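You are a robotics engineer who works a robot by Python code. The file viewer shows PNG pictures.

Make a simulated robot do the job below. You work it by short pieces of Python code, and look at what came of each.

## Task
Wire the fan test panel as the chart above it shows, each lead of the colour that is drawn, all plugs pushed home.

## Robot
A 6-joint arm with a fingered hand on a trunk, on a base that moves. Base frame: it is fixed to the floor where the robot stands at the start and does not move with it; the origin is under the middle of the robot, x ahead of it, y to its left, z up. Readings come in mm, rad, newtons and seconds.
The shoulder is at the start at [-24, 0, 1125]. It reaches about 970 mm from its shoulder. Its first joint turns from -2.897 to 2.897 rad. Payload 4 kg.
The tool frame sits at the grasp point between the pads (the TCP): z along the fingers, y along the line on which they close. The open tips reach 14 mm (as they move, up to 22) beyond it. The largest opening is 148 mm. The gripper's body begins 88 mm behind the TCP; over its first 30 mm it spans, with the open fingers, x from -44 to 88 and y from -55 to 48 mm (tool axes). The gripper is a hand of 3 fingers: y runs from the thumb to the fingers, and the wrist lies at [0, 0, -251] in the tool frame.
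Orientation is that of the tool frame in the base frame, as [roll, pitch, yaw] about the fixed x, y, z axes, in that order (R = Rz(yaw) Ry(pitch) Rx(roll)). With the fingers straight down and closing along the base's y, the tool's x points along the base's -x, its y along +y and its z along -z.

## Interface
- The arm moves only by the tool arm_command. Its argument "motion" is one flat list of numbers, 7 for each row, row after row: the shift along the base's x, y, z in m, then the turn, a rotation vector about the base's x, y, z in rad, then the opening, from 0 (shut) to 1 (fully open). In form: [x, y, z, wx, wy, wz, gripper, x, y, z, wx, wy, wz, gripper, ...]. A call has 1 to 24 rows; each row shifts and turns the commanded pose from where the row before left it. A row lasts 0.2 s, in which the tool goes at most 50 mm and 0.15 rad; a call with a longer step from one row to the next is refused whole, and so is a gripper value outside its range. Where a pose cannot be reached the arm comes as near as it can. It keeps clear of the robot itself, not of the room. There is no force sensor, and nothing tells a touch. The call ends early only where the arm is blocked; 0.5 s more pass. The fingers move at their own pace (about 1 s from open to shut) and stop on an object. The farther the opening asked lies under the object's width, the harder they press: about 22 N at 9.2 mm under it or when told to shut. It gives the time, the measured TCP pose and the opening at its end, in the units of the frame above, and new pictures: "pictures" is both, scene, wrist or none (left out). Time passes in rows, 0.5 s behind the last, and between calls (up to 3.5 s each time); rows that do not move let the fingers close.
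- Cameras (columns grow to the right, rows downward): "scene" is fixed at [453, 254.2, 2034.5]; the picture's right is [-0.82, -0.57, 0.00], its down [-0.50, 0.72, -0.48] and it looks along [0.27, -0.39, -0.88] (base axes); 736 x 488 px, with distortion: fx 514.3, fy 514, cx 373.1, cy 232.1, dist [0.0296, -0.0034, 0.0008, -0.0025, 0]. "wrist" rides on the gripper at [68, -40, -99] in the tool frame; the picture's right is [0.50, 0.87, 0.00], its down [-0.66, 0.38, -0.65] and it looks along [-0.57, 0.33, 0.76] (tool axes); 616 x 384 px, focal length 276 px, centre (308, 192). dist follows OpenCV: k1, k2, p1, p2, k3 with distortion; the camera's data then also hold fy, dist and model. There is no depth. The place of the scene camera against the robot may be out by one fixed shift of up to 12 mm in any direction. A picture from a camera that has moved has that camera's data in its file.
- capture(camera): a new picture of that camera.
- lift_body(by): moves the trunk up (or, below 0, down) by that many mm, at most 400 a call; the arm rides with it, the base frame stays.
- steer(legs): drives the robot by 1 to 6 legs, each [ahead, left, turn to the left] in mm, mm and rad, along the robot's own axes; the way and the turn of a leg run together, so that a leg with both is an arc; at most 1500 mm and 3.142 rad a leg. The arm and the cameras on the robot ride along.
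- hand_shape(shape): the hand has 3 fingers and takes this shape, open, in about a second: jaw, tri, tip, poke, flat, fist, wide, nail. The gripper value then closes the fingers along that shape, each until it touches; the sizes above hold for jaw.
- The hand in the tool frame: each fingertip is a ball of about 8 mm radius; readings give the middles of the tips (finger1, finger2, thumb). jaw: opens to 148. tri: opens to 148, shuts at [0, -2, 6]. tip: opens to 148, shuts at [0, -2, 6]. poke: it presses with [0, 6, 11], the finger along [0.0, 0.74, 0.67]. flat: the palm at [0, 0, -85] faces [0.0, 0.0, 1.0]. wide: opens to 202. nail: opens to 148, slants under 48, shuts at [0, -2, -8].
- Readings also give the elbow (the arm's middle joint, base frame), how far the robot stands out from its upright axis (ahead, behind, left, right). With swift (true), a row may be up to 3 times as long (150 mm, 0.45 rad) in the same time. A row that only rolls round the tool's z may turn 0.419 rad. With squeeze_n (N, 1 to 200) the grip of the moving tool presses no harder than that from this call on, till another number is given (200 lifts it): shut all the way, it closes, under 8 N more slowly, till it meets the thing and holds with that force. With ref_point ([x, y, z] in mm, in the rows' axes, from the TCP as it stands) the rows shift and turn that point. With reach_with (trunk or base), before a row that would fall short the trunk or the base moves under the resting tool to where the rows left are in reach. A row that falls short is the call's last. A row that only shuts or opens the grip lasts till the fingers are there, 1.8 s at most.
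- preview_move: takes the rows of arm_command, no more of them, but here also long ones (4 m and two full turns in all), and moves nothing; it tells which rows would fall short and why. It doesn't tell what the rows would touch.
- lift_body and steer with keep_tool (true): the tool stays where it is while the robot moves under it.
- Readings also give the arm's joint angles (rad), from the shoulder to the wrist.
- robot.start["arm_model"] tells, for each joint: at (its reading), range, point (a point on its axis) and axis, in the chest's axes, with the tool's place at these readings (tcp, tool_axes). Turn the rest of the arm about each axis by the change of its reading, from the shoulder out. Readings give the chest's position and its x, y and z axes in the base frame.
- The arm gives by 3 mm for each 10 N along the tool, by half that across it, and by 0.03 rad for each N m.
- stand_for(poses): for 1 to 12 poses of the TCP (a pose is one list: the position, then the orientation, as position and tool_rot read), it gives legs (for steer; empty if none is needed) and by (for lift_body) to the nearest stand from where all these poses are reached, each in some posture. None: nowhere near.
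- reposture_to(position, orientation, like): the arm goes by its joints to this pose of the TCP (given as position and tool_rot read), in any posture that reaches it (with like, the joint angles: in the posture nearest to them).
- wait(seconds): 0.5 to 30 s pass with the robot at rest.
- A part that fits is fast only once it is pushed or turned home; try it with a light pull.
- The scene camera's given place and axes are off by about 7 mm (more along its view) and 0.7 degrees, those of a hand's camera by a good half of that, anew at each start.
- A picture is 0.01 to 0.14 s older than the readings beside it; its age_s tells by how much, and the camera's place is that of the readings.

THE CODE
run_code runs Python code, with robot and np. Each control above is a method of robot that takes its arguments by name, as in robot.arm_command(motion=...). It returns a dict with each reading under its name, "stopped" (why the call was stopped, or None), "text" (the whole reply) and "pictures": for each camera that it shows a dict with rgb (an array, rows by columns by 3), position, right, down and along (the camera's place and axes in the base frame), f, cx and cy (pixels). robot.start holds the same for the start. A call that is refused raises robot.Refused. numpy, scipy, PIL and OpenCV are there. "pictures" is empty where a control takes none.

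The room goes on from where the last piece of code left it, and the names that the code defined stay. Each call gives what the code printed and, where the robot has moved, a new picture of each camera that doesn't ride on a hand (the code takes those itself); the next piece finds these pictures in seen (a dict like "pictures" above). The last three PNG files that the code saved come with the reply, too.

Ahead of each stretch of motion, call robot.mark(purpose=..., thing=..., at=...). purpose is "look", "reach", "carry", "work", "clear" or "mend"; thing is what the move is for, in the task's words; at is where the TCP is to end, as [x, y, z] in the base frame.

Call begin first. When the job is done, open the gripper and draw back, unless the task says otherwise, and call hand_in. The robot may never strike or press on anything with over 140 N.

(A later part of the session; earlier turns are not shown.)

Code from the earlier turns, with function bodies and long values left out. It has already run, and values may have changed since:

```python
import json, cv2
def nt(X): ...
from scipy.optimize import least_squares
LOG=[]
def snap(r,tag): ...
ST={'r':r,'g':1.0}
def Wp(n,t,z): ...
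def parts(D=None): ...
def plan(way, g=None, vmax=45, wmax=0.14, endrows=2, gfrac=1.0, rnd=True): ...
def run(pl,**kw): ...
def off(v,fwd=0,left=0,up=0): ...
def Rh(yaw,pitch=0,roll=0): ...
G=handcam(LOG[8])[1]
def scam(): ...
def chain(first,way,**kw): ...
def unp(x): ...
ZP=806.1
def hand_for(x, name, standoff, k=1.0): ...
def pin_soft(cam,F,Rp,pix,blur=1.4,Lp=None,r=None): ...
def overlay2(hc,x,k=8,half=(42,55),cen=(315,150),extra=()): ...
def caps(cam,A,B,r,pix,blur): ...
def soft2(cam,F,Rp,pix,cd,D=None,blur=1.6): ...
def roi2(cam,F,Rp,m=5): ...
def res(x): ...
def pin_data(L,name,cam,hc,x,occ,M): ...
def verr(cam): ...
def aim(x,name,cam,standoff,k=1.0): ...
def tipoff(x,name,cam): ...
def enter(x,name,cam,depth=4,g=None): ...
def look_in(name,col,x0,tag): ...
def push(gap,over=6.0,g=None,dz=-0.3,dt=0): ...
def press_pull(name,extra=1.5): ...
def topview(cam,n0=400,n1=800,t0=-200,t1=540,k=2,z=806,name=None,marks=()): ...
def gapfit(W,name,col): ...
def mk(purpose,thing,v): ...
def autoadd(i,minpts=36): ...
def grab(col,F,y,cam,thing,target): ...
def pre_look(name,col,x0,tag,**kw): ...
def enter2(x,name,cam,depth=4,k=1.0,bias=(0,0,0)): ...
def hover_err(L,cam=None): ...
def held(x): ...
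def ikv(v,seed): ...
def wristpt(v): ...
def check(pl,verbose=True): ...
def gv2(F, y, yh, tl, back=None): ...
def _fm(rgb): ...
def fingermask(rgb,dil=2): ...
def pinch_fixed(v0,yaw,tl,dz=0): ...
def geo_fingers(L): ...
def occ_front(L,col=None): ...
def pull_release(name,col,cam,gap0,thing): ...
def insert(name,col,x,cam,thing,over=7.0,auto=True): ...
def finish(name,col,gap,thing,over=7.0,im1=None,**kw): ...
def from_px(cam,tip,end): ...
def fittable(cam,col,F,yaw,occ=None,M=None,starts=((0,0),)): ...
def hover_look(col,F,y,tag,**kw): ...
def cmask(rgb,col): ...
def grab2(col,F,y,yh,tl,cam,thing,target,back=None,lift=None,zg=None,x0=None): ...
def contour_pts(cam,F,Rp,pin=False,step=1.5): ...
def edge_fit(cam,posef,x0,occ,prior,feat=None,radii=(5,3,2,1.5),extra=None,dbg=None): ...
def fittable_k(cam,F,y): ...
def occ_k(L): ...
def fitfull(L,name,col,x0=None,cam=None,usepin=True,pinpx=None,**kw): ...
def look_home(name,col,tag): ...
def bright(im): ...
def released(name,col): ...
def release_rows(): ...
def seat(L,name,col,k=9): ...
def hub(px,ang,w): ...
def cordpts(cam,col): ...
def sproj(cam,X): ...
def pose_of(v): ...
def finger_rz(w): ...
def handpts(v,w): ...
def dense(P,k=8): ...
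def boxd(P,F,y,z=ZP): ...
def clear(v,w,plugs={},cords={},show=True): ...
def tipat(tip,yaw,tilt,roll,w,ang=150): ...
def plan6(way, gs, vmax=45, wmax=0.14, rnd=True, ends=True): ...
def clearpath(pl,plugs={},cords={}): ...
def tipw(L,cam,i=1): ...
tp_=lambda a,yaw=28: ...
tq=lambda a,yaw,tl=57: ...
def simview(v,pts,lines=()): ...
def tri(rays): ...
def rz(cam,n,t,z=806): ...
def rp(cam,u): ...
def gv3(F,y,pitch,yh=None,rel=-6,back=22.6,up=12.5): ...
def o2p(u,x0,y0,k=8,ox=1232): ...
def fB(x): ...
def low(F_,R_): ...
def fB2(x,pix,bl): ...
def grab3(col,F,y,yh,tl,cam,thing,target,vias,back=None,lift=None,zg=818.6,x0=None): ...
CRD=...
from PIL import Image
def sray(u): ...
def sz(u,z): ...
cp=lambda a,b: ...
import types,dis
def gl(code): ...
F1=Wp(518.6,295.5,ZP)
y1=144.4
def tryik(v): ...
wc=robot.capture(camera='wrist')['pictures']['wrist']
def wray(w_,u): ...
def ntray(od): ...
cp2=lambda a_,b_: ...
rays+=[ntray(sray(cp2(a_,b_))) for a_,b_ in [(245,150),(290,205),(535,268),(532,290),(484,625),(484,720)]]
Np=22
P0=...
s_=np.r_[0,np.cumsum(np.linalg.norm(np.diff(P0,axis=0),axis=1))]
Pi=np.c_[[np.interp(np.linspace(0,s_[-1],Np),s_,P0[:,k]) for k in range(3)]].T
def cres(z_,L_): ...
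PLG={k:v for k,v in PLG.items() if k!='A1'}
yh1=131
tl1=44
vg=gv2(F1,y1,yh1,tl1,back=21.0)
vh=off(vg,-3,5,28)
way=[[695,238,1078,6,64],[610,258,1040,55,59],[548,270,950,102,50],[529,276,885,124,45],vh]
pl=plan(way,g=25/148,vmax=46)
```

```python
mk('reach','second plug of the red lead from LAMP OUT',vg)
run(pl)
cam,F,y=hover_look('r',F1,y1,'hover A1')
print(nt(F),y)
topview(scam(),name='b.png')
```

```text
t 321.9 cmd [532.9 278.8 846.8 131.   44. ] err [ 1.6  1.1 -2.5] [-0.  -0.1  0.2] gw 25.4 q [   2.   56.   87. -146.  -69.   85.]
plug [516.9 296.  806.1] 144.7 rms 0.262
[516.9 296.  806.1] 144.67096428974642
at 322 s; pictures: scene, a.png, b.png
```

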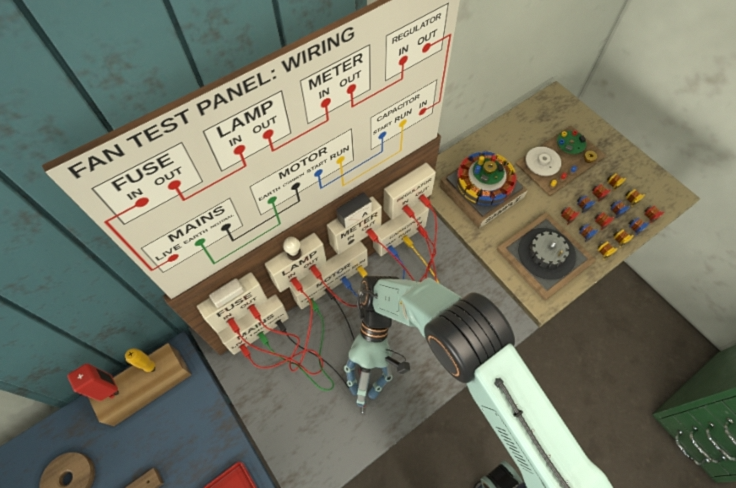

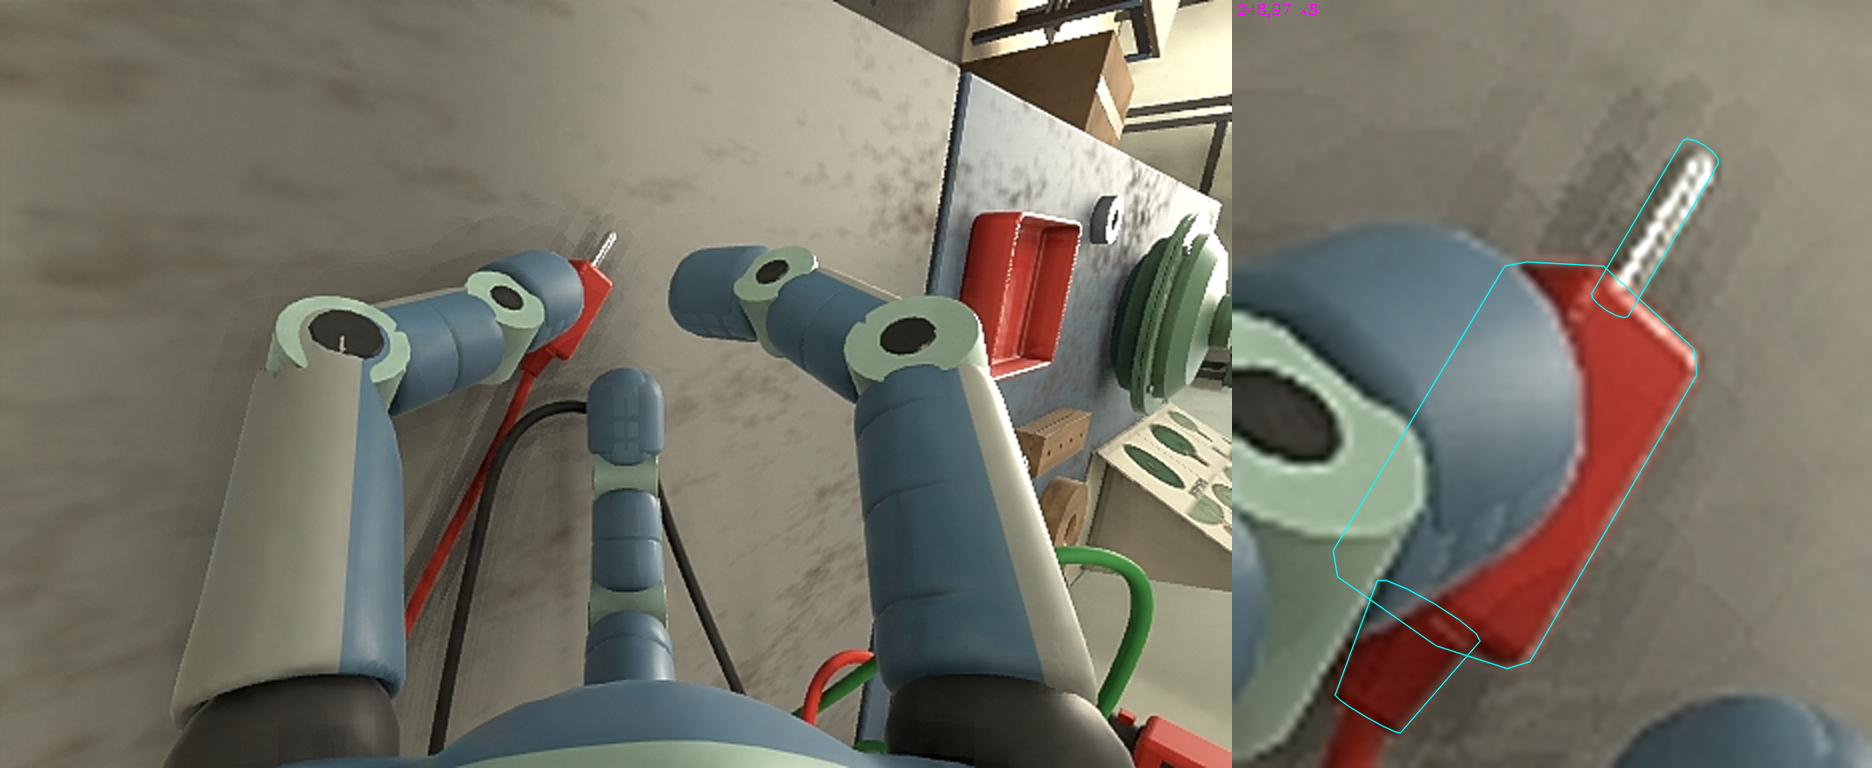

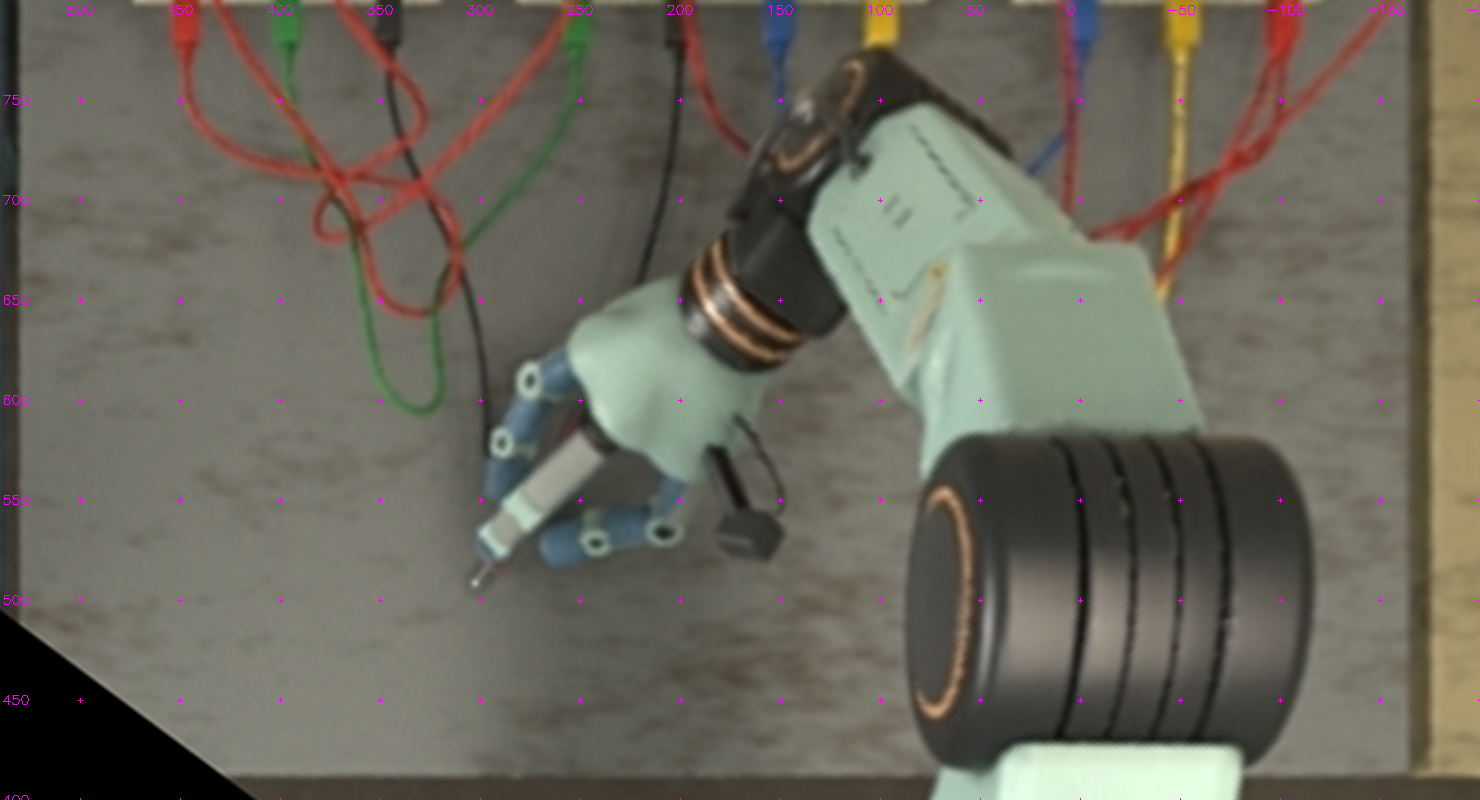

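```python
vg=gv2(F,y,135,45,back=22.0); print(vg); clear(vg,25,PLG,CRD)
x=grab3('r',F,y,135,45,cam,'red lead to METER IN','METIN',[(0,0,13)],back=22.0,lift=[-3,-3,0,-4,0],zg=818.5)
print(x, ST['cmd'])
try: print(held(x))
except Exception as e: print('held:',e)
```

```text
[534.  284.1 818.8 135.   45. ]
{'bench': (-0.5, 'f2'), 'panel': (64.1, 'wr'), 'METOUT': (61.3, 'wr'), 'LIN': (92.6, 'wr'), 'LOUT': (60.4, 'wr'), 'green': (42.1, 'palm'), 'black': (-6.4, 'f2'), 'met': (36.3, 'wr'), 'redA': (-13.5, 'wr')}
hover err [ 0.7  0.7 -1.2  0.   0. ]
rows 7 max ik err 0.0 wrist n 719 cam n 498 q min [   1.   56.   83. -148.  -70.   83.] max [   2.   60.   86. -147.  -69.   84.] max step [1. 2. 2. 1. 1. 1.]
t 324.0 cmd [533.3 283.4 819.7 135.   45. ] err [ 0.7  0.5 -1.7] [-0.2  0.  -0.1] gw 11.7 q [   1.   60.   82. -147.  -70.   84.]
closed tips [  6.5   0.7   3.2   0.9 -12.9  -7.7  -0.1  11.   -8.6]
t 325.3 cmd [531.7 279.  842.7 131.   45. ] err [ 2.6  0.3 -2.9] [ 0.1 -0.  -0.1] gw 8.8 q [   3.   57.   86. -146.  -69.   84.]
tips [ 4.9  0.6  2.2  2.4 -9.8 -4.6 -0.4  9.8 -7.3] 
 plug [ 23.2   0.4 -24.3  -0.3 -22.6  -0.4] cost 26.5
[ 23.2   0.4 -24.3  -0.3 -22.6  -0.4] [531.7 279.  842.7 131.   45. ]
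GRIP NOT AS EXPECTED
False
at 325 s; pictures: scene, b.png
```

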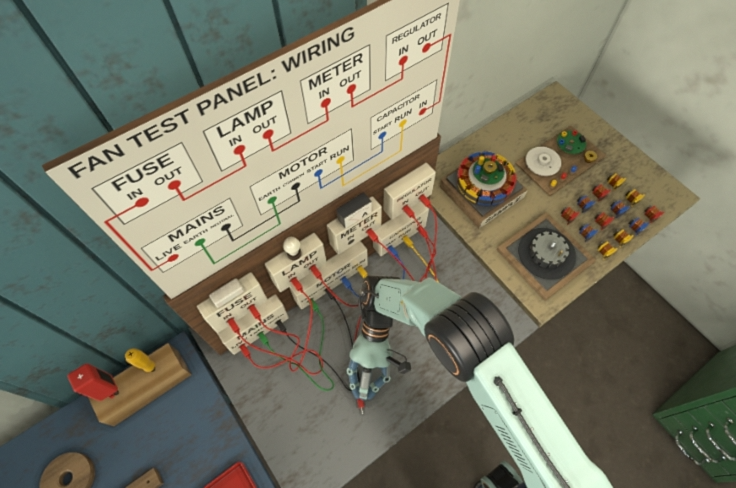

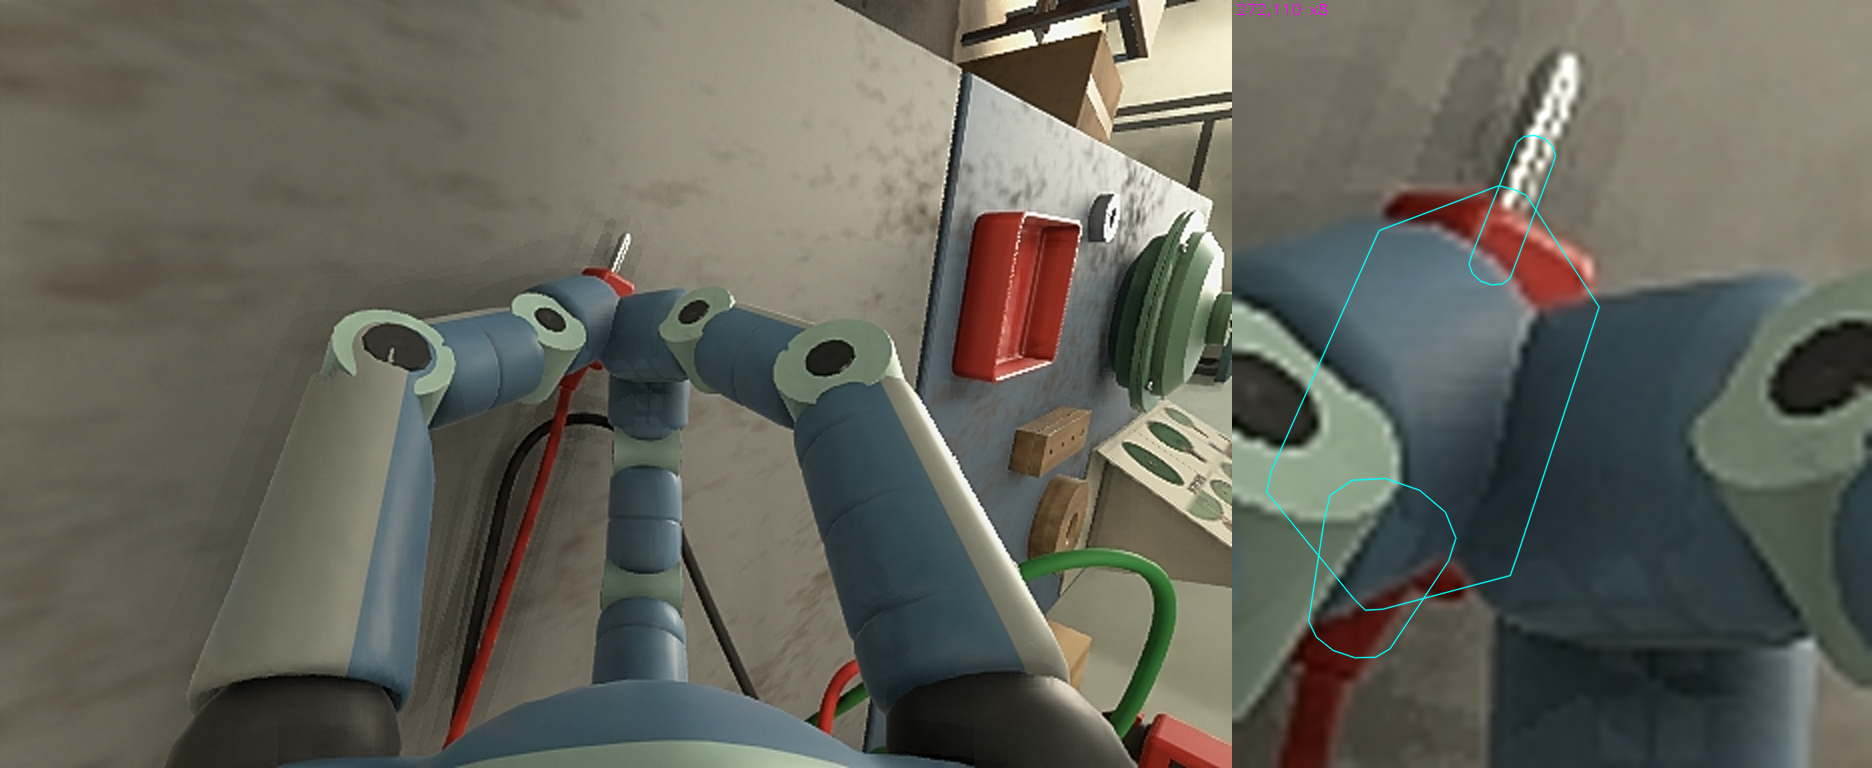

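```python
print([e['tag'] for e in LOG[-4:]])
ims=[Image.fromarray(e['rgb'][100:260,230:370]).resize((630,720),Image.BICUBIC) for e in LOG[-3:]]
S_=Image.new('RGB',(1890,720)); [S_.paste(m_,(630*i,0)) for i,m_ in enumerate(ims)]; S_.save('a.png')
for e in LOG[-3:]: print(e['tag'], np.round(np.array(e['tips']),1).tolist(), e['gw'], np.round(nt(e['tp']),1))
img_=seen['scene']['rgb']
Image.fromarray(img_[345:425,325:405]).resize((880,880),Image.BICUBIC).save('b.png')
```

```text
['released LOUT', 'hover A1', 'closed', 'lift']
hover A1 [[18.4, 9.7, 5.7], [-16.9, 10.3, 6.4], [-0.4, -20.5, 6.1]] 25.4 [534.5 279.9 844.3]
closed [[6.0, 2.7, 3.1], [-11.2, 8.4, 5.5], [-0.4, -12.9, 5.2]] 11.7 [534.  283.9 818. ]
lift [[4.4, 1.9, 2.5], [-6.8, 7.4, 4.7], [-0.3, -11.5, 4.2]] 8.8 [534.3 279.3 839.8]
at 325 s; pictures: a.png, b.png
```

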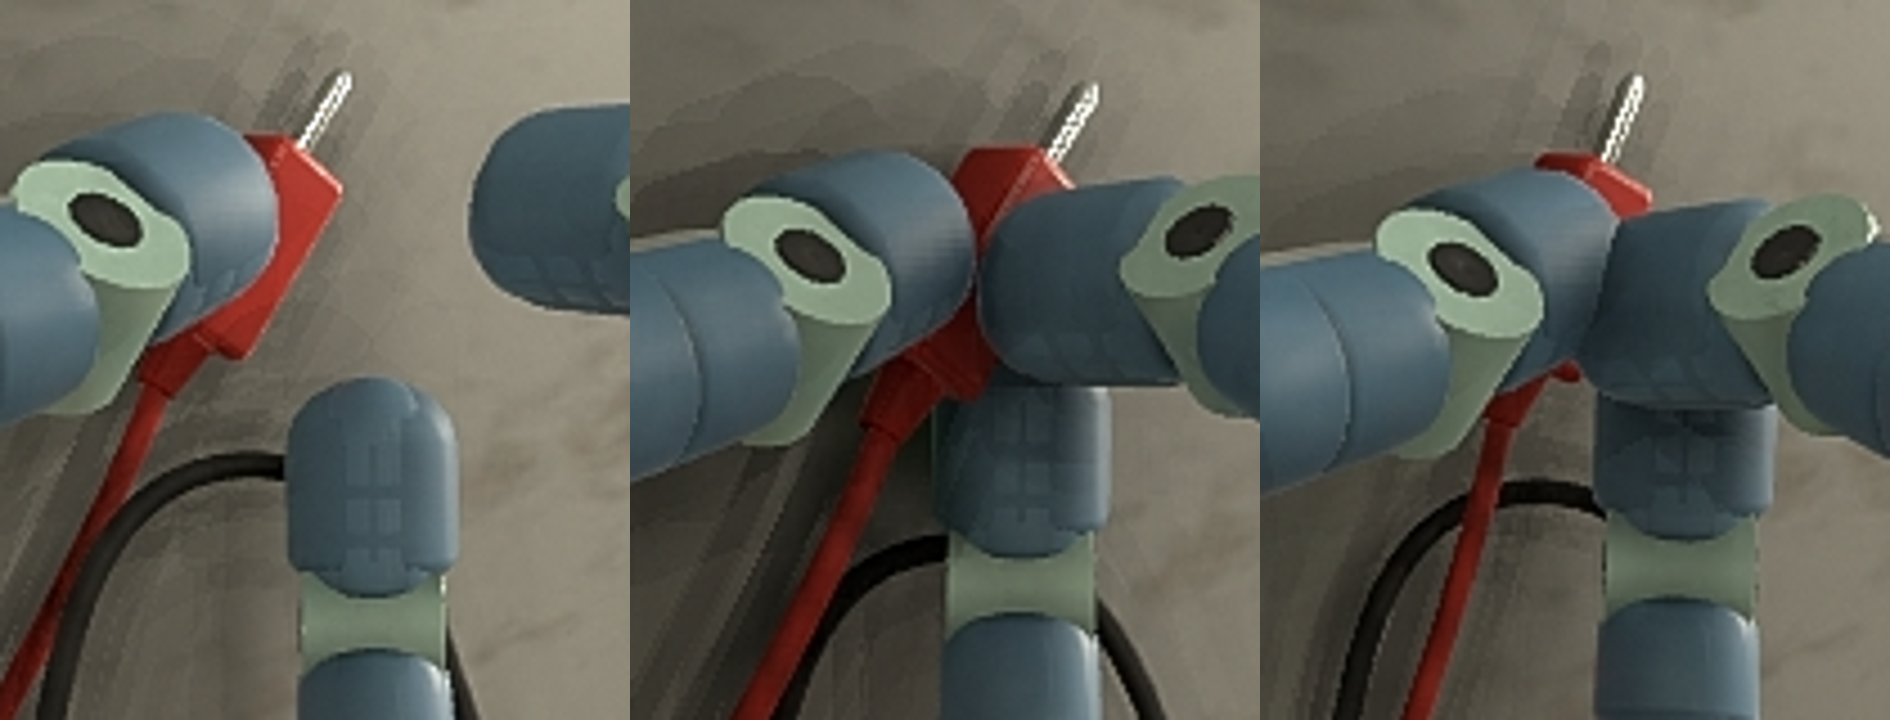

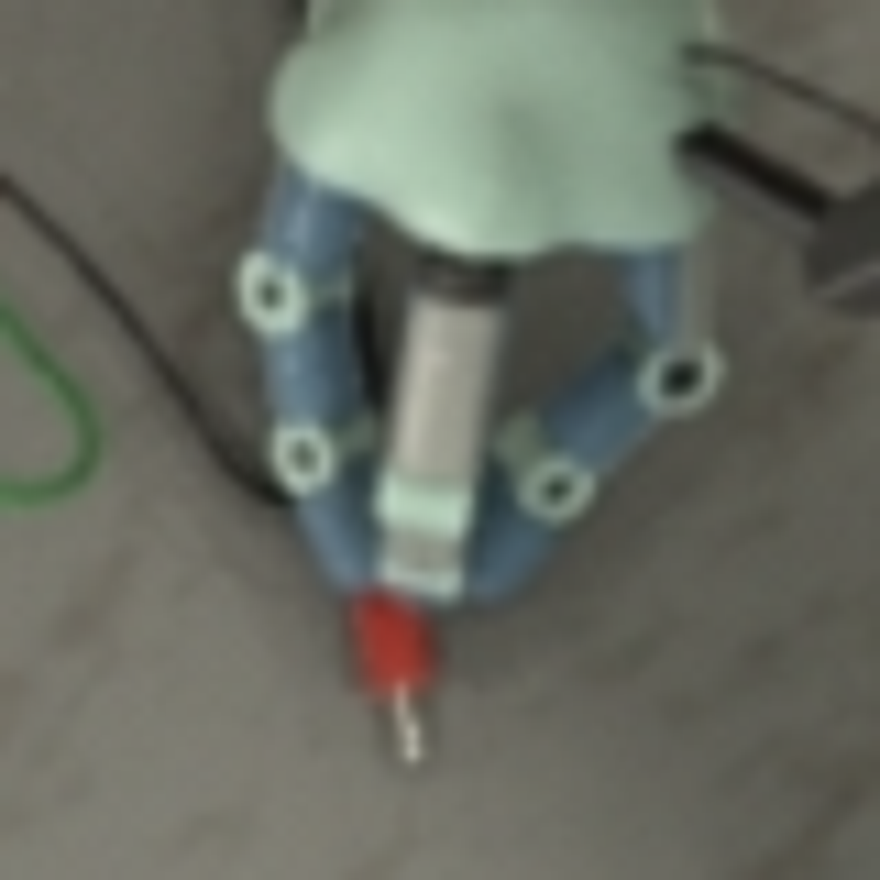

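```python
print([i.argval for i in dis.get_instructions(hover_look) if i.opname in('LOAD_GLOBAL','LOAD_CONST')])
print([i.argval for i in dis.get_instructions(grab3) if i.opname in('LOAD_GLOBAL','LOAD_CONST','LOAD_FAST','STORE_FAST')])
idx=[i for i,e in enumerate(LOG) if e['tag']=='closed'][-3:]
ims=[Image.fromarray(LOG[i]['rgb'][100:260,230:370]).resize((630,720),Image.BICUBIC) for i in idx]
S_=Image.new('RGB',(1890,720)); [S_.paste(m_,(630*i,0)) for i,m_ in enumerate(ims)]; S_.save('a.png')
```

```text
['snap', 'ST', 'r', 'locate', True, 'fittable', 0.14, 'fittable', 'starts', ((0, 0), (15, 0), (-15, 0), (0, 6), (0, -6)), 'print', 'plug', 'nt', 'round', 1, 'rms %.3f', 'cv2', 'rgb', None, 2, 2, 'cv2', ('fx', 'fy', 'interpolation'), 'overlay', 'Rplug', 8, (40, 48), ('k', 'half'), 'Image', 'np', 'a.png']
['hover_err', 'LOG', -1, 'cam', 'e_', 'gv2', 'back', ('back',), 'vg', 2, 'vg', 'print', 'hover err', 'e_', 'mk', 'reach', 'thing', ' to ', 0, 'vg', 'plan', 'vias', 'a', 'off', 'vg', 'a', 'a', 'vg', 11, ('vmax',), 'vg', 'GF', 3, 'pl', 'check', 'pl', 'run', 'pl', 'r', 'snap', 'r', 'closed', 'Wc', 'print', 'closed tips', 'Wc', 'tips', 'G', 'robot', 'carry', 'thing', 'SK', 'target', 'N', 24, 'Z', 12, 'a', 'float', 'a', 'a', ('purpose', 'thing', 'at'), 'ST', 'cmd', 'v0', 'lift', 'np', 5, 'np', 'lift', 'float', 'lift', 'run', 'off', 'v0', 0, 0, 4, 'GF', 'off', 'v0', 0, 0, 11, 'lift', 0.35, 'GF', 'off', 'v0', -2, 0, 23, 'lift', 'GF', 'r', 'snap', 'r', 'lift', 'W', 'fitfull', 'W', None, (22.5, 0, -14, 1, -7, 0), 'x0', ('x0',), 'x', 'hc', 'cam', 'cs', '_', 'print', 'tips', 'W', 'tips', 'G', '\n plug', 'x', 'cost %.1f', 'cs', 'Image', 'np', 'cv2', 'W', 'rgb', None, 2, 2, 'cv2', ('fx', 'fy', 'interpolation'), 'overlay2', 'hc', 'x', 8, (40, 48), (312, 158), ('k', 'half', 'cen'), 'b.png',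 'x', 'a', 'a']
at 325 s; pictures: a.png
```

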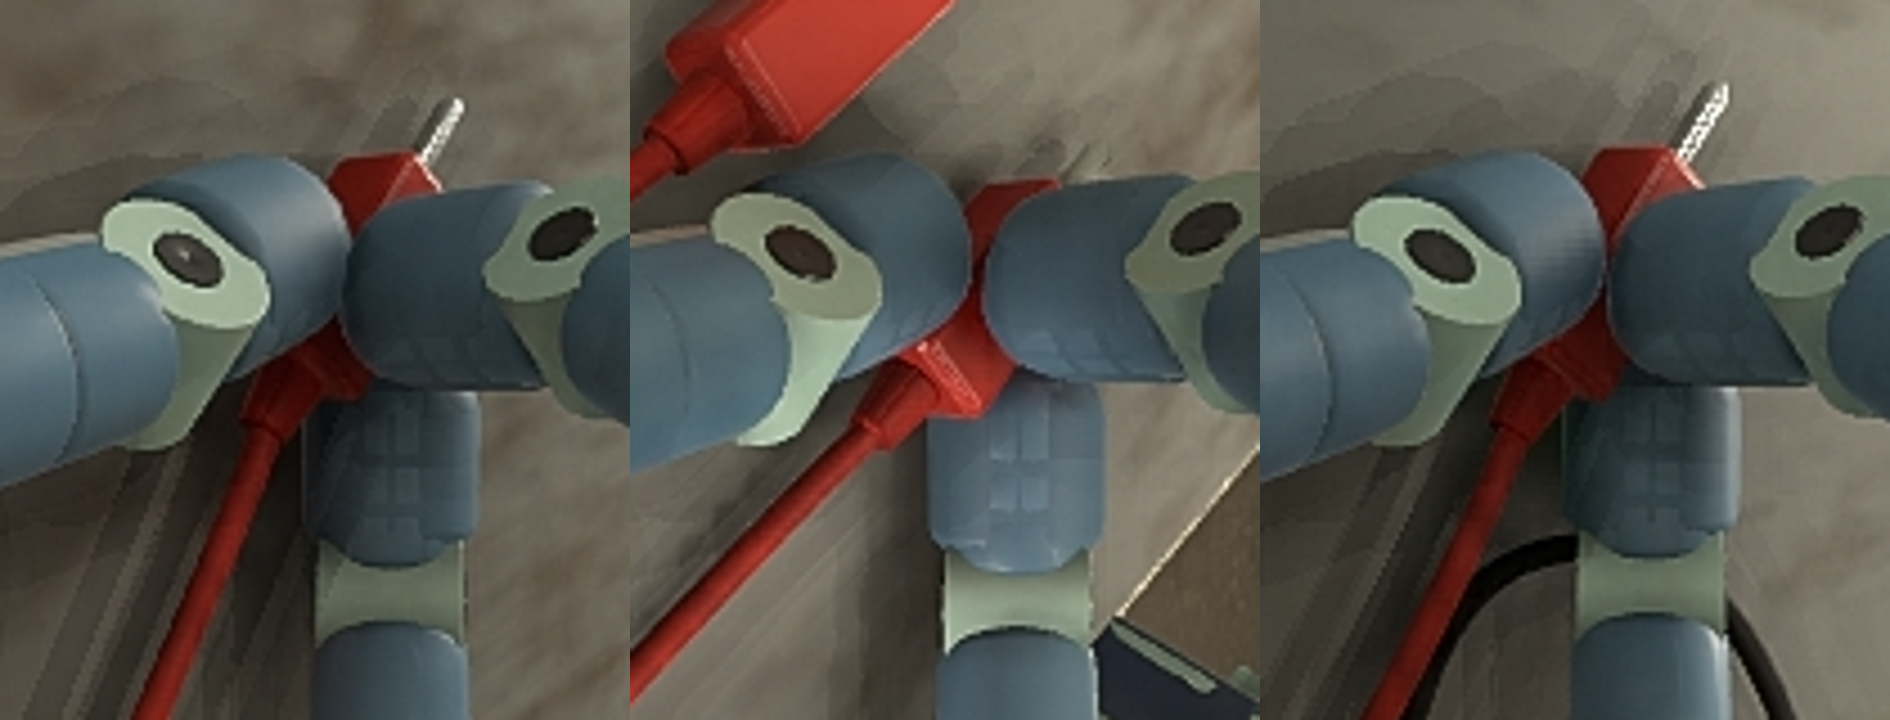

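```python
G_=G
idx=[i for i,e in enumerate(LOG) if e['tag']=='closed'][-7:]
for i in idx:
    L_=LOG[i]
    try:
        out=fitfull(L_,None,'r',x0=(22.5,0,-13,1,0,0))
        xx=out[0]; hc_=out[1]
        tp=(np.array(L_['tips'])@G_).reshape(3,3)
        Rp=Rh(*xx[3:]) if False else None
        print(i,np.round(nt(L_['tp']),1),'plug',np.round(xx,1),'cost %.1f'%out[3],'tips',np.round(tp.ravel(),1), 'next tips', np.round((np.array(LOG[i+1]['tips'])@G_).ravel(),1))
    except Exception as e: print(i,e)
print(G_)
```

```text
122 [506.  446.1 818.8] plug [ 23.9  -0.6 -12.1   0.4  -4.9  -0.4] cost 16.9 tips [  3.8  -1.4   3.1   2.2  -9.1 -11.8  -2.7  13.6  -2.9] next tips [  1.7   1.2   0.3   1.   -8.2 -11.9  -2.7  13.6  -2.9]
130 [617.5 -91.7 817.9] plug [ 22.4  -1.3 -12.   -1.2  -4.2  -0.2] cost 9.6 tips [  4.9  -0.8   1.2   2.8  -8.4 -11.   -3.6  11.8  -2.3] next tips [  2.2   0.2   1.2   1.2  -8.1 -11.1  -3.6  13.8  -2.5]
138 [ 647.1 -128.2  817. ] plug [ 23.5   0.3 -11.4   3.   -4.3  -0.1] cost 10.7 tips [  7.2  -0.4   3.5   2.9  -8.6 -11.5  -2.9  12.2  -2.6] next tips [  4.5   0.3   1.9   2.9  -8.6 -11.5  -2.9  12.2  -2.6]
147 [579.5  65.3 817.5] plug [ 21.6   0.9 -11.4   3.4  -2.7  -0.4] cost 8.9 tips [ 2.  -1.3  2.5  1.9 -8.5 -8.7 -4.  12.  -2.6] next tips [ 2.3 -1.1  0.8  1.9 -8.5 -8.7 -3.7 13.4 -2.3]
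155 [536.2  88.1 816.7] plug [ 23.4   0.9 -12.1   4.1  -4.   -0.8] cost 12.9 tips [  5.2  -0.7   2.2   1.5  -9.2 -11.5  -2.8  12.1  -2.6] next tips [  2.7   0.1   1.4   3.   -8.9 -11.2  -2.8  12.1  -2.6]
163 [470.7 252.  816.6] plug [ 21.6  -2.1 -10.9  -2.6  -1.3  -1.1] cost 7.3 tips [  5.7   0.3   2.8   0.7  -9.1 -11.1  -2.7  11.3  -2.9] next tips [  2.7   0.4   1.2   3.2  -9.3 -11.8  -2.7  11.3  -2.9]
171 [534.  283.9 818. ] plug [ 23.5   2.1 -11.6   6.   -1.   -0.3] cost 13.8 tips [  6.7   0.7   2.8   2.   -8.6 -12.2  -3.1  13.1  -3.5] next tips [ 5.   0.7  1.9  3.3 -6.7 -8.3 -3.  11.5 -2.8]
[[ 0.5  0.3  0.8]
 [ 0.5 -0.9  0. ]
 [ 0.7  0.4 -0.6]]
at 325 s; pictures: none, as the robot has not moved
```

```python
cam,F,y=hover_look('r',Wp(516,294,ZP),156,'after slip')
cp3=lambda a_,b_:(325+a_/11-0.5,345+b_/11-0.5)
tp_s=sz(cp3(413,757),806); fr_s=sz(cp3(398,690),806); print(tp_s,fr_s,np.degrees(np.arctan2(*(tp_s-fr_s)[[1,0]])))
```

```text
plug [529.2 318.6 806.1] 117.4 rms 0.296
[506.4 304.2 806. ] [519. 299. 806.] 157.62226666420744
at 325 s; pictures: a.png
```

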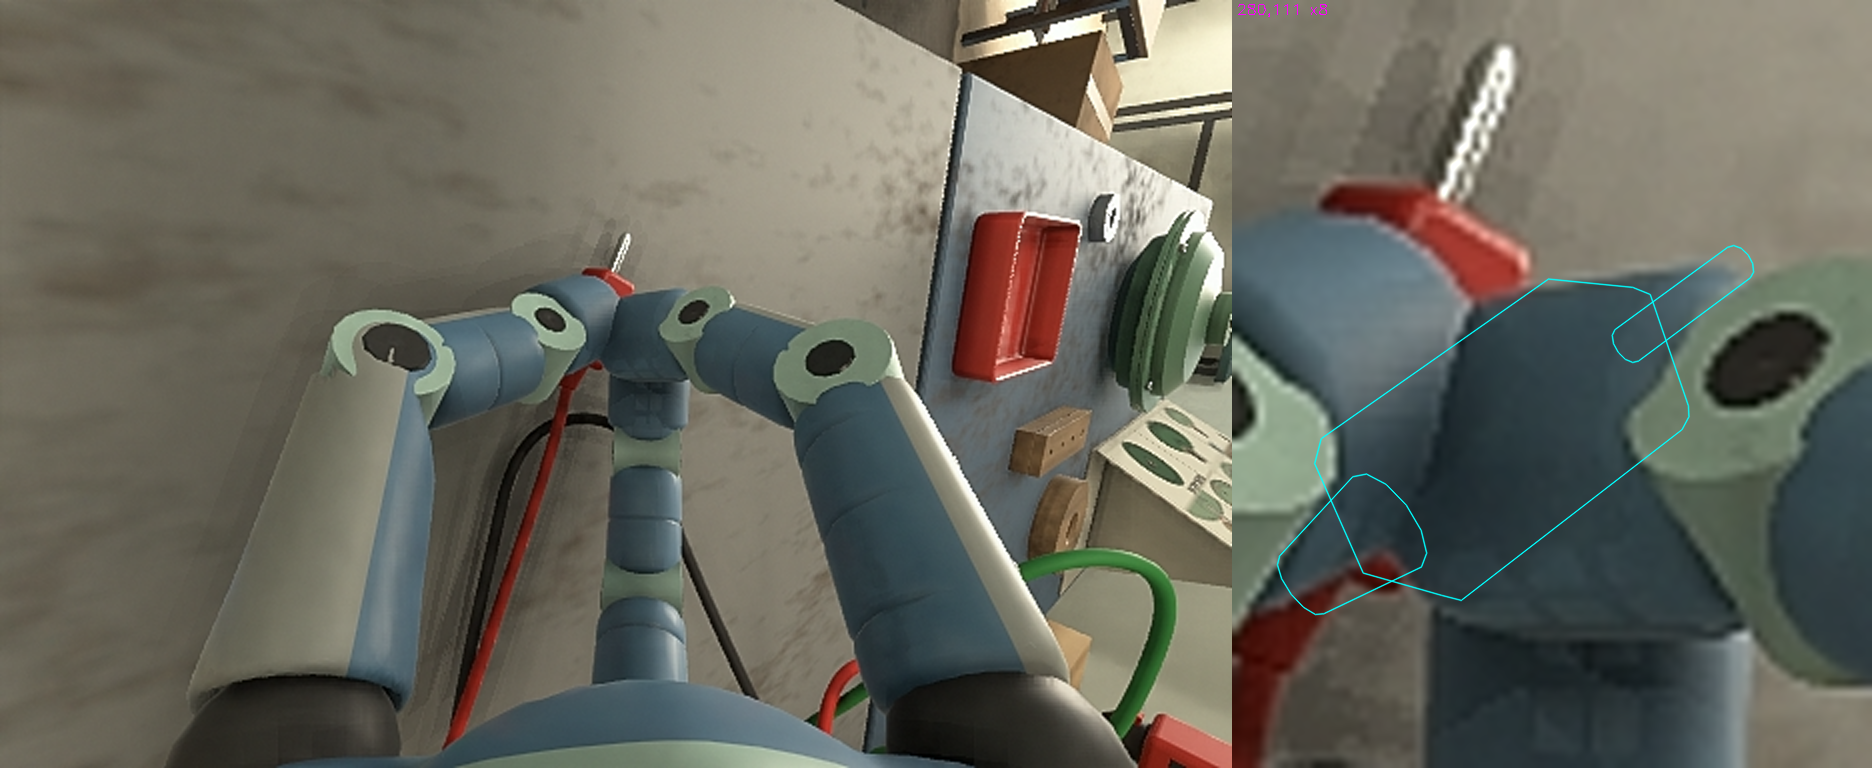

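```python
def onb(cam,u,z=806.1):
    o_,d_=rp(cam,u); return nt(o_+d_*(z-o_[2])/d_[2])
pt=onb(cam,(313.0,117.0)); pr=onb(cam,(283.2,193.5)); print(pt,pr,np.linalg.norm(pt-pr),np.degrees(np.arctan2(*(pt-pr)[[1,0]])))
for u in [(277,215),(265,255),(250,300),(228,368)]: print('red',onb(cam,u,804).round(0),onb(cam,u,812).round(0))
for u in [(305,213),(290,209),(270,214),(256,235),(243,290),(230,350)]: print('black',onb(cam,u,802).round(0),onb(cam,u,815).round(0))
topview(scam(),n0=480,n1=800,t0=80,t1=400,k=3,name='b.png')
```

```text
[506.6 304.6 806.1] [551.3 283.3 806.1] 49.52313009318028 154.4528891470196
red [565. 280. 804.] [562. 275. 812.]
red [588. 272. 804.] [584. 267. 812.]
red [615. 261. 804.] [609. 257. 812.]
red [655. 245. 804.] [647. 242. 812.]
black [568. 303. 802.] [563. 293. 815.]
black [563. 291. 802.] [559. 282. 815.]
black [564. 276. 802.] [559. 269. 815.]
black [575. 267. 802.] [569. 260. 815.]
black [608. 257. 802.] [599. 252. 815.]
black [645. 248. 802.] [633. 243. 815.]
at 325 s; pictures: b.png
```

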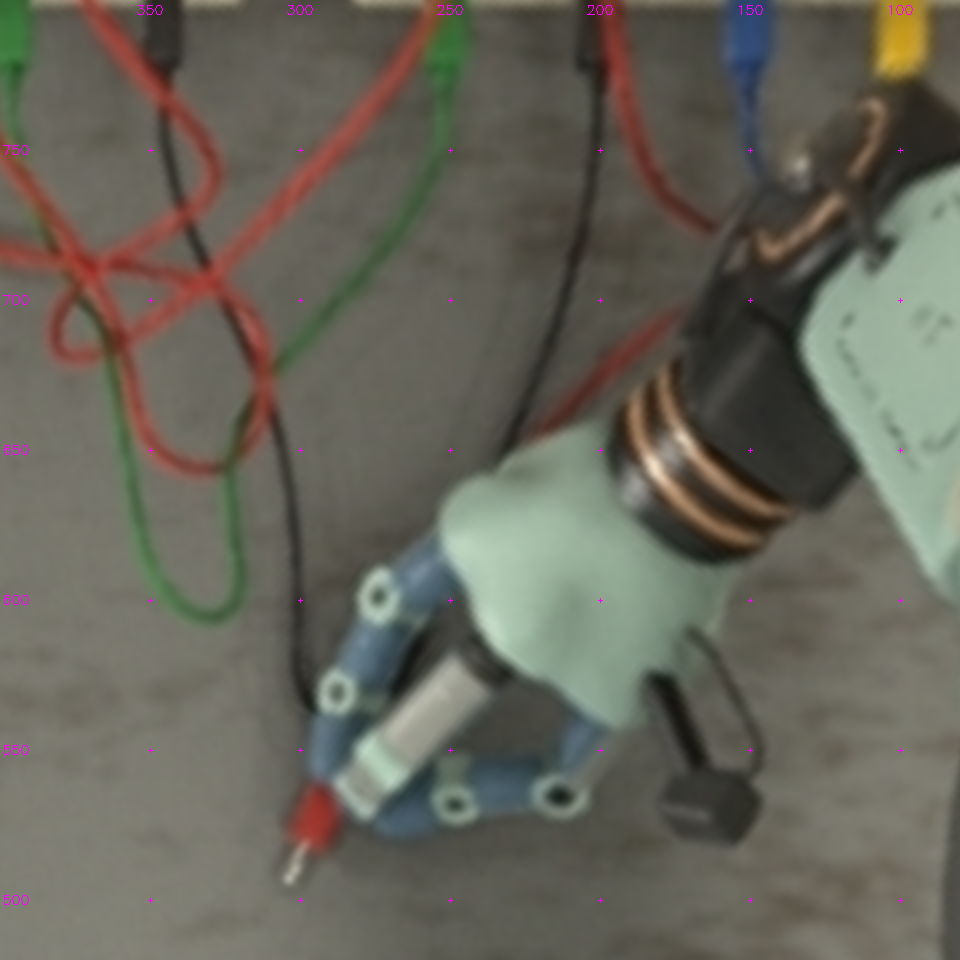

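```python
y1=154.5; F1=Wp(519.2,298.6,ZP)
vg=gv2(F1,y1,145,36,back=20.5); vh=off(vg,-1,3,24)
print(vg,wristpt(vg)); clear(vg,26,PLG,CRD); clear(vh,26,PLG,CRD)
pl=plan([vh],g=26/148,vmax=8,wmax=0.1)
check(pl)
mk('mend','red plug that slid out of the grip',vg)
run(pl)
cam,F,y=hover_look('r',F1,y1,'hover A1 b')
print(nt(F),y)
```

```text
[535.5 291.3 818.8 145.   36. ] [ 656.3  206.7 1021.9]
{'bench': (-0.0, 'th'), 'panel': (67.3, 'wr'), 'METOUT': (93.7, 'wr'), 'LIN': (60.0, 'wr'), 'LOUT': (41.1, 'wr'), 'green': (16.6, 'palm'), 'black': (-2.9, 'f2'), 'met': (82.1, 'wr'), 'redA': (-19.8, 'wr')}
{'bench': (24.0, 'th'), 'panel': (68.2, 'wr'), 'METOUT': (92.4, 'wr'), 'LIN': (62.9, 'wr'), 'LOUT': (43.2, 'wr'), 'green': (22.5, 'palm'), 'black': (10.4, 'f2'), 'met': (82.6, 'wr'), 'redA': (-1.7, 'wr')}
rows 5 max ik err 0.0 wrist n 712 cam n 501 q min [  -3.   54.   86. -156.  -69.   84.] max [   2.   55.   87. -147.  -66.   84.] max step [1. 1. 0. 3. 1. 0.]
t 326.7 cmd [534.6 288.3 842.8 145.   36. ] err [ 0.4  1.2 -3.5] [ 0.  -0.3  0. ] gw 25.1 q [  -3.   54.   86. -156.  -65.   83.]
plug [518.3 298.5 806.1] 154.4 rms 0.139
[518.3 298.5 806.1] 154.38726710635228
at 327 s; pictures: scene, a.png
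```

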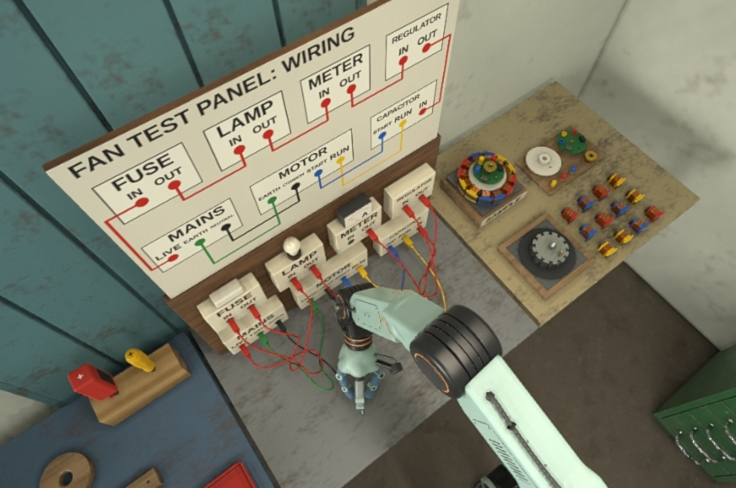

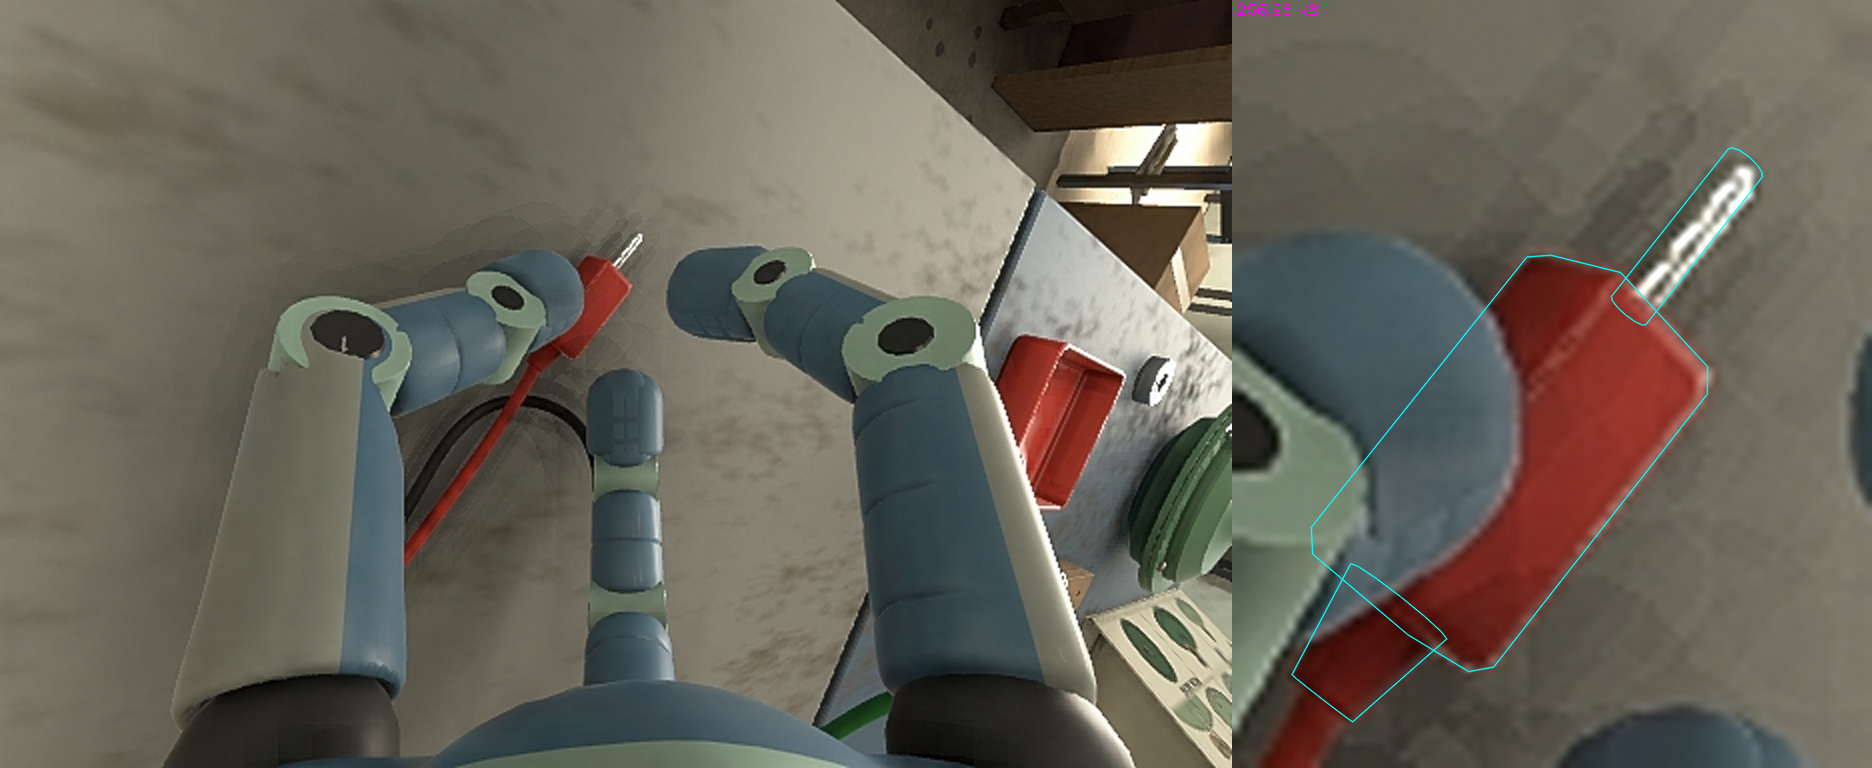

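```python
e_=hover_err(LOG[-1],cam); print('hover err',e_)
BK=20.5
vg=gv2(F,y,145,36,back=BK); vg[2]=818.3; vg=vg-e_
GP=11/148
pl=plan([off(vg,0,0,12),vg],vmax=11)+[(vg,GP)]*3
check(pl)
r=run(pl)
Wc=snap(r,'pinch A1')
print('tips',np.round((np.array(Wc['tips'])@G.T).ravel(),1))
out=fitfull(Wc,None,'r',x0=(21.5,0,-6,6,16,0)); print(np.round(out[0],1),out[3])
Image.fromarray(np.concatenate([cv2.resize(Wc['rgb'],None,fx=2,fy=2,interpolation=cv2.INTER_CUBIC),overlay2(out[1],out[0],k=8,half=(40,48),cen=(312,150))],1)).save('a.png')
```

```text
hover err [ 0.8  0.  -1.8  0.   0. ]
rows 7 max ik err 0.0 wrist n 709 cam n 500 q min [  -3.   54.   85. -156.  -65.   83.] max [  -3.   56.   86. -155.  -64.   84.] max step [0. 1. 0. 0. 1. 0.]
t 328.7 cmd [533.7 291.1 820.1 145.   36. ] err [ 1.9  0.5 -1.1] [ 0.  -0.2 -0. ] gw 15.3 q [  -3.   57.   84. -155.  -64.   83.]
tips [  3.8   0.4   4.9   0.5 -11.1  -7.3   0.   11.4  -8.1]
[22.9  1.4 -8.7  3.6  6.3  0.3] 12.09910361974245
at 329 s; pictures: scene, a.png
```

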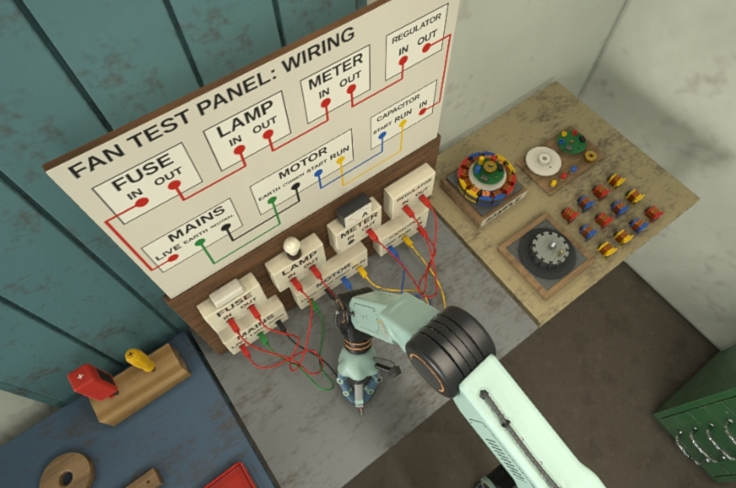

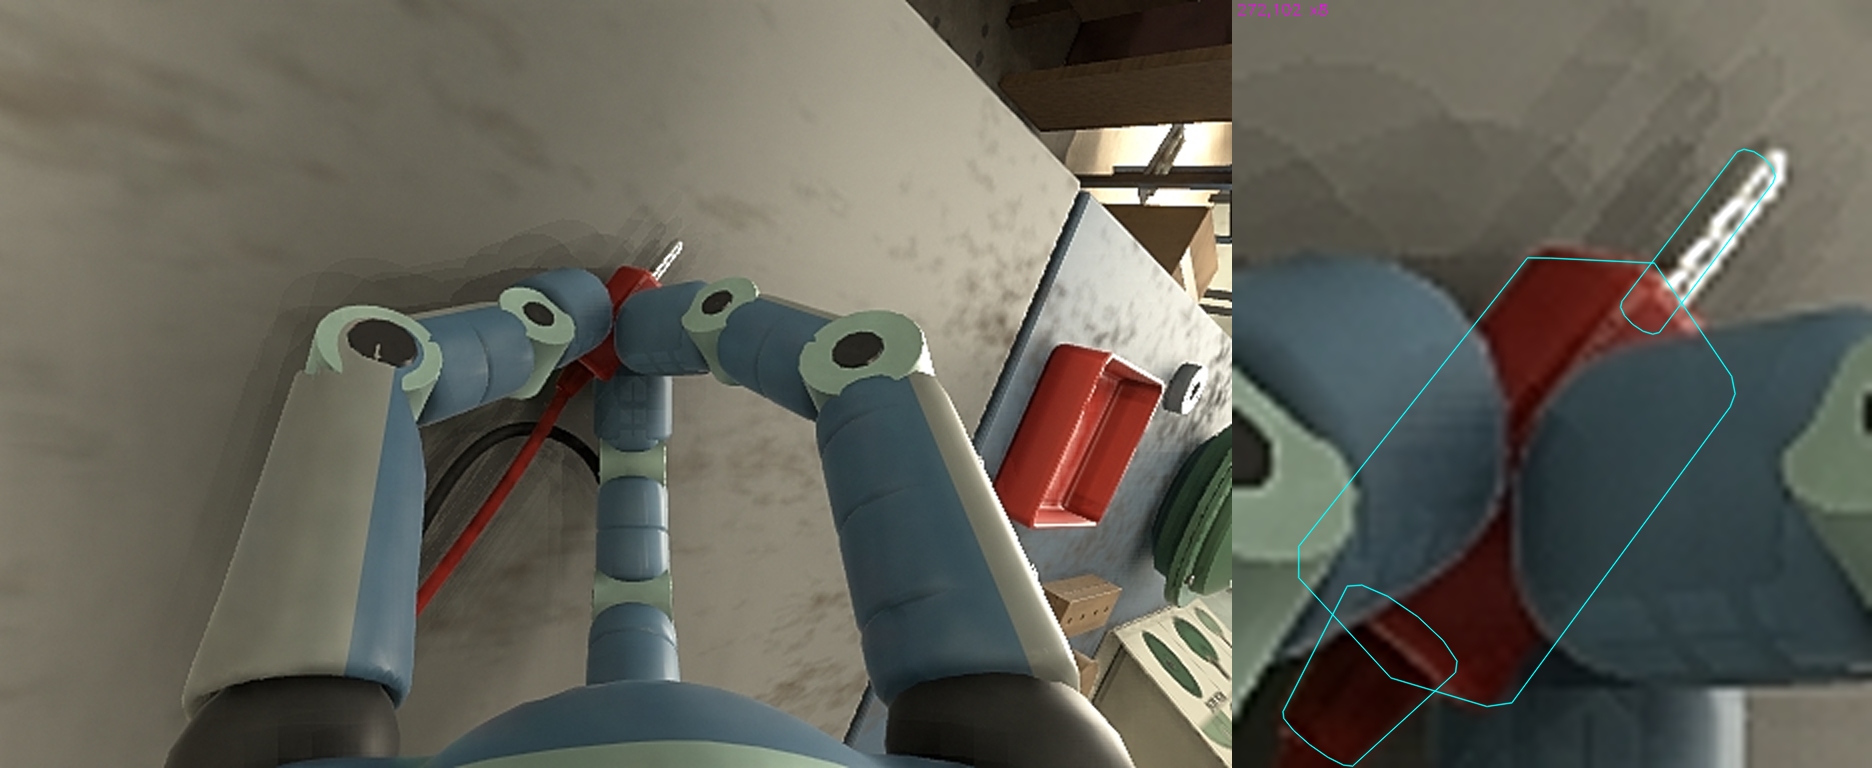

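```python
F2=Wp(506,262,ZP); y2=121
ve=gv2(F2,y2,113,52,back=BK); ve[2]=817.8; ve=ve-np.array([1.0,0.5,-1.8,0,0])
print(ve,wristpt(ve))
pl=plan([ve],g=GP,vmax=12,wmax=0.11)
check(pl); clearpath(pl,PLG,CRD)
mk('mend','red plug, turned round on the bench',ve)
r=run(pl)
Wc=snap(r,'swung A1')
print('tips',np.round((np.array(Wc['tips'])@G.T).ravel(),1))
out=fitfull(Wc,None,'r',x0=(21.5,0,-10,5,4,0)); print(np.round(out[0],1),out[3])
Image.fromarray(np.concatenate([cv2.resize(Wc['rgb'],None,fx=2,fy=2,interpolation=cv2.INTER_CUBIC),overlay2(out[1],out[0],k=8,half=(40,48),cen=(312,150))],1)).save('a.png')
```

```text
[515.5 244.  819.6 113.   52. ] [592.8  61.9 974.1]
rows 7 max ik err 0.0 wrist n 708 cam n 496 q min [  -2.   57.   86. -153.  -66.   79.] max [  12.   58.   95. -133.  -64.   83.] max step [3. 0. 2. 4. 0. 2.]
{'bench': (2.8, 'f2', 5), 'panel': (69.7, 'wr', 0), 'METOUT': (69.9, 'wr', 2), 'LIN': (64.9, 'wr', 0), 'LOUT': (44.6, 'wr', 0), 'green': (19.7, 'palm', 0), 'black': (-8.6, 'f2', 2), 'met': (24.3, 'wr', 4), 'redA': (-16.7, 'wr', 0)}
t 330.6 cmd [515.5 244.  819.6 113.   52. ] err [ 0.9  1.9 -2.1] [ 0.  -0.3  0.2] gw 11.2 q [  12.   59.   95. -132.  -66.   78.]
tips [  9.8  -0.5   5.2   1.3 -15.   -6.8   0.3  12.   -9.5]
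[ 23.3   1.6 -11.7   6.3  -4.4  -0.3] 10.702609937476343
at 331 s; pictures: scene, a.png
```

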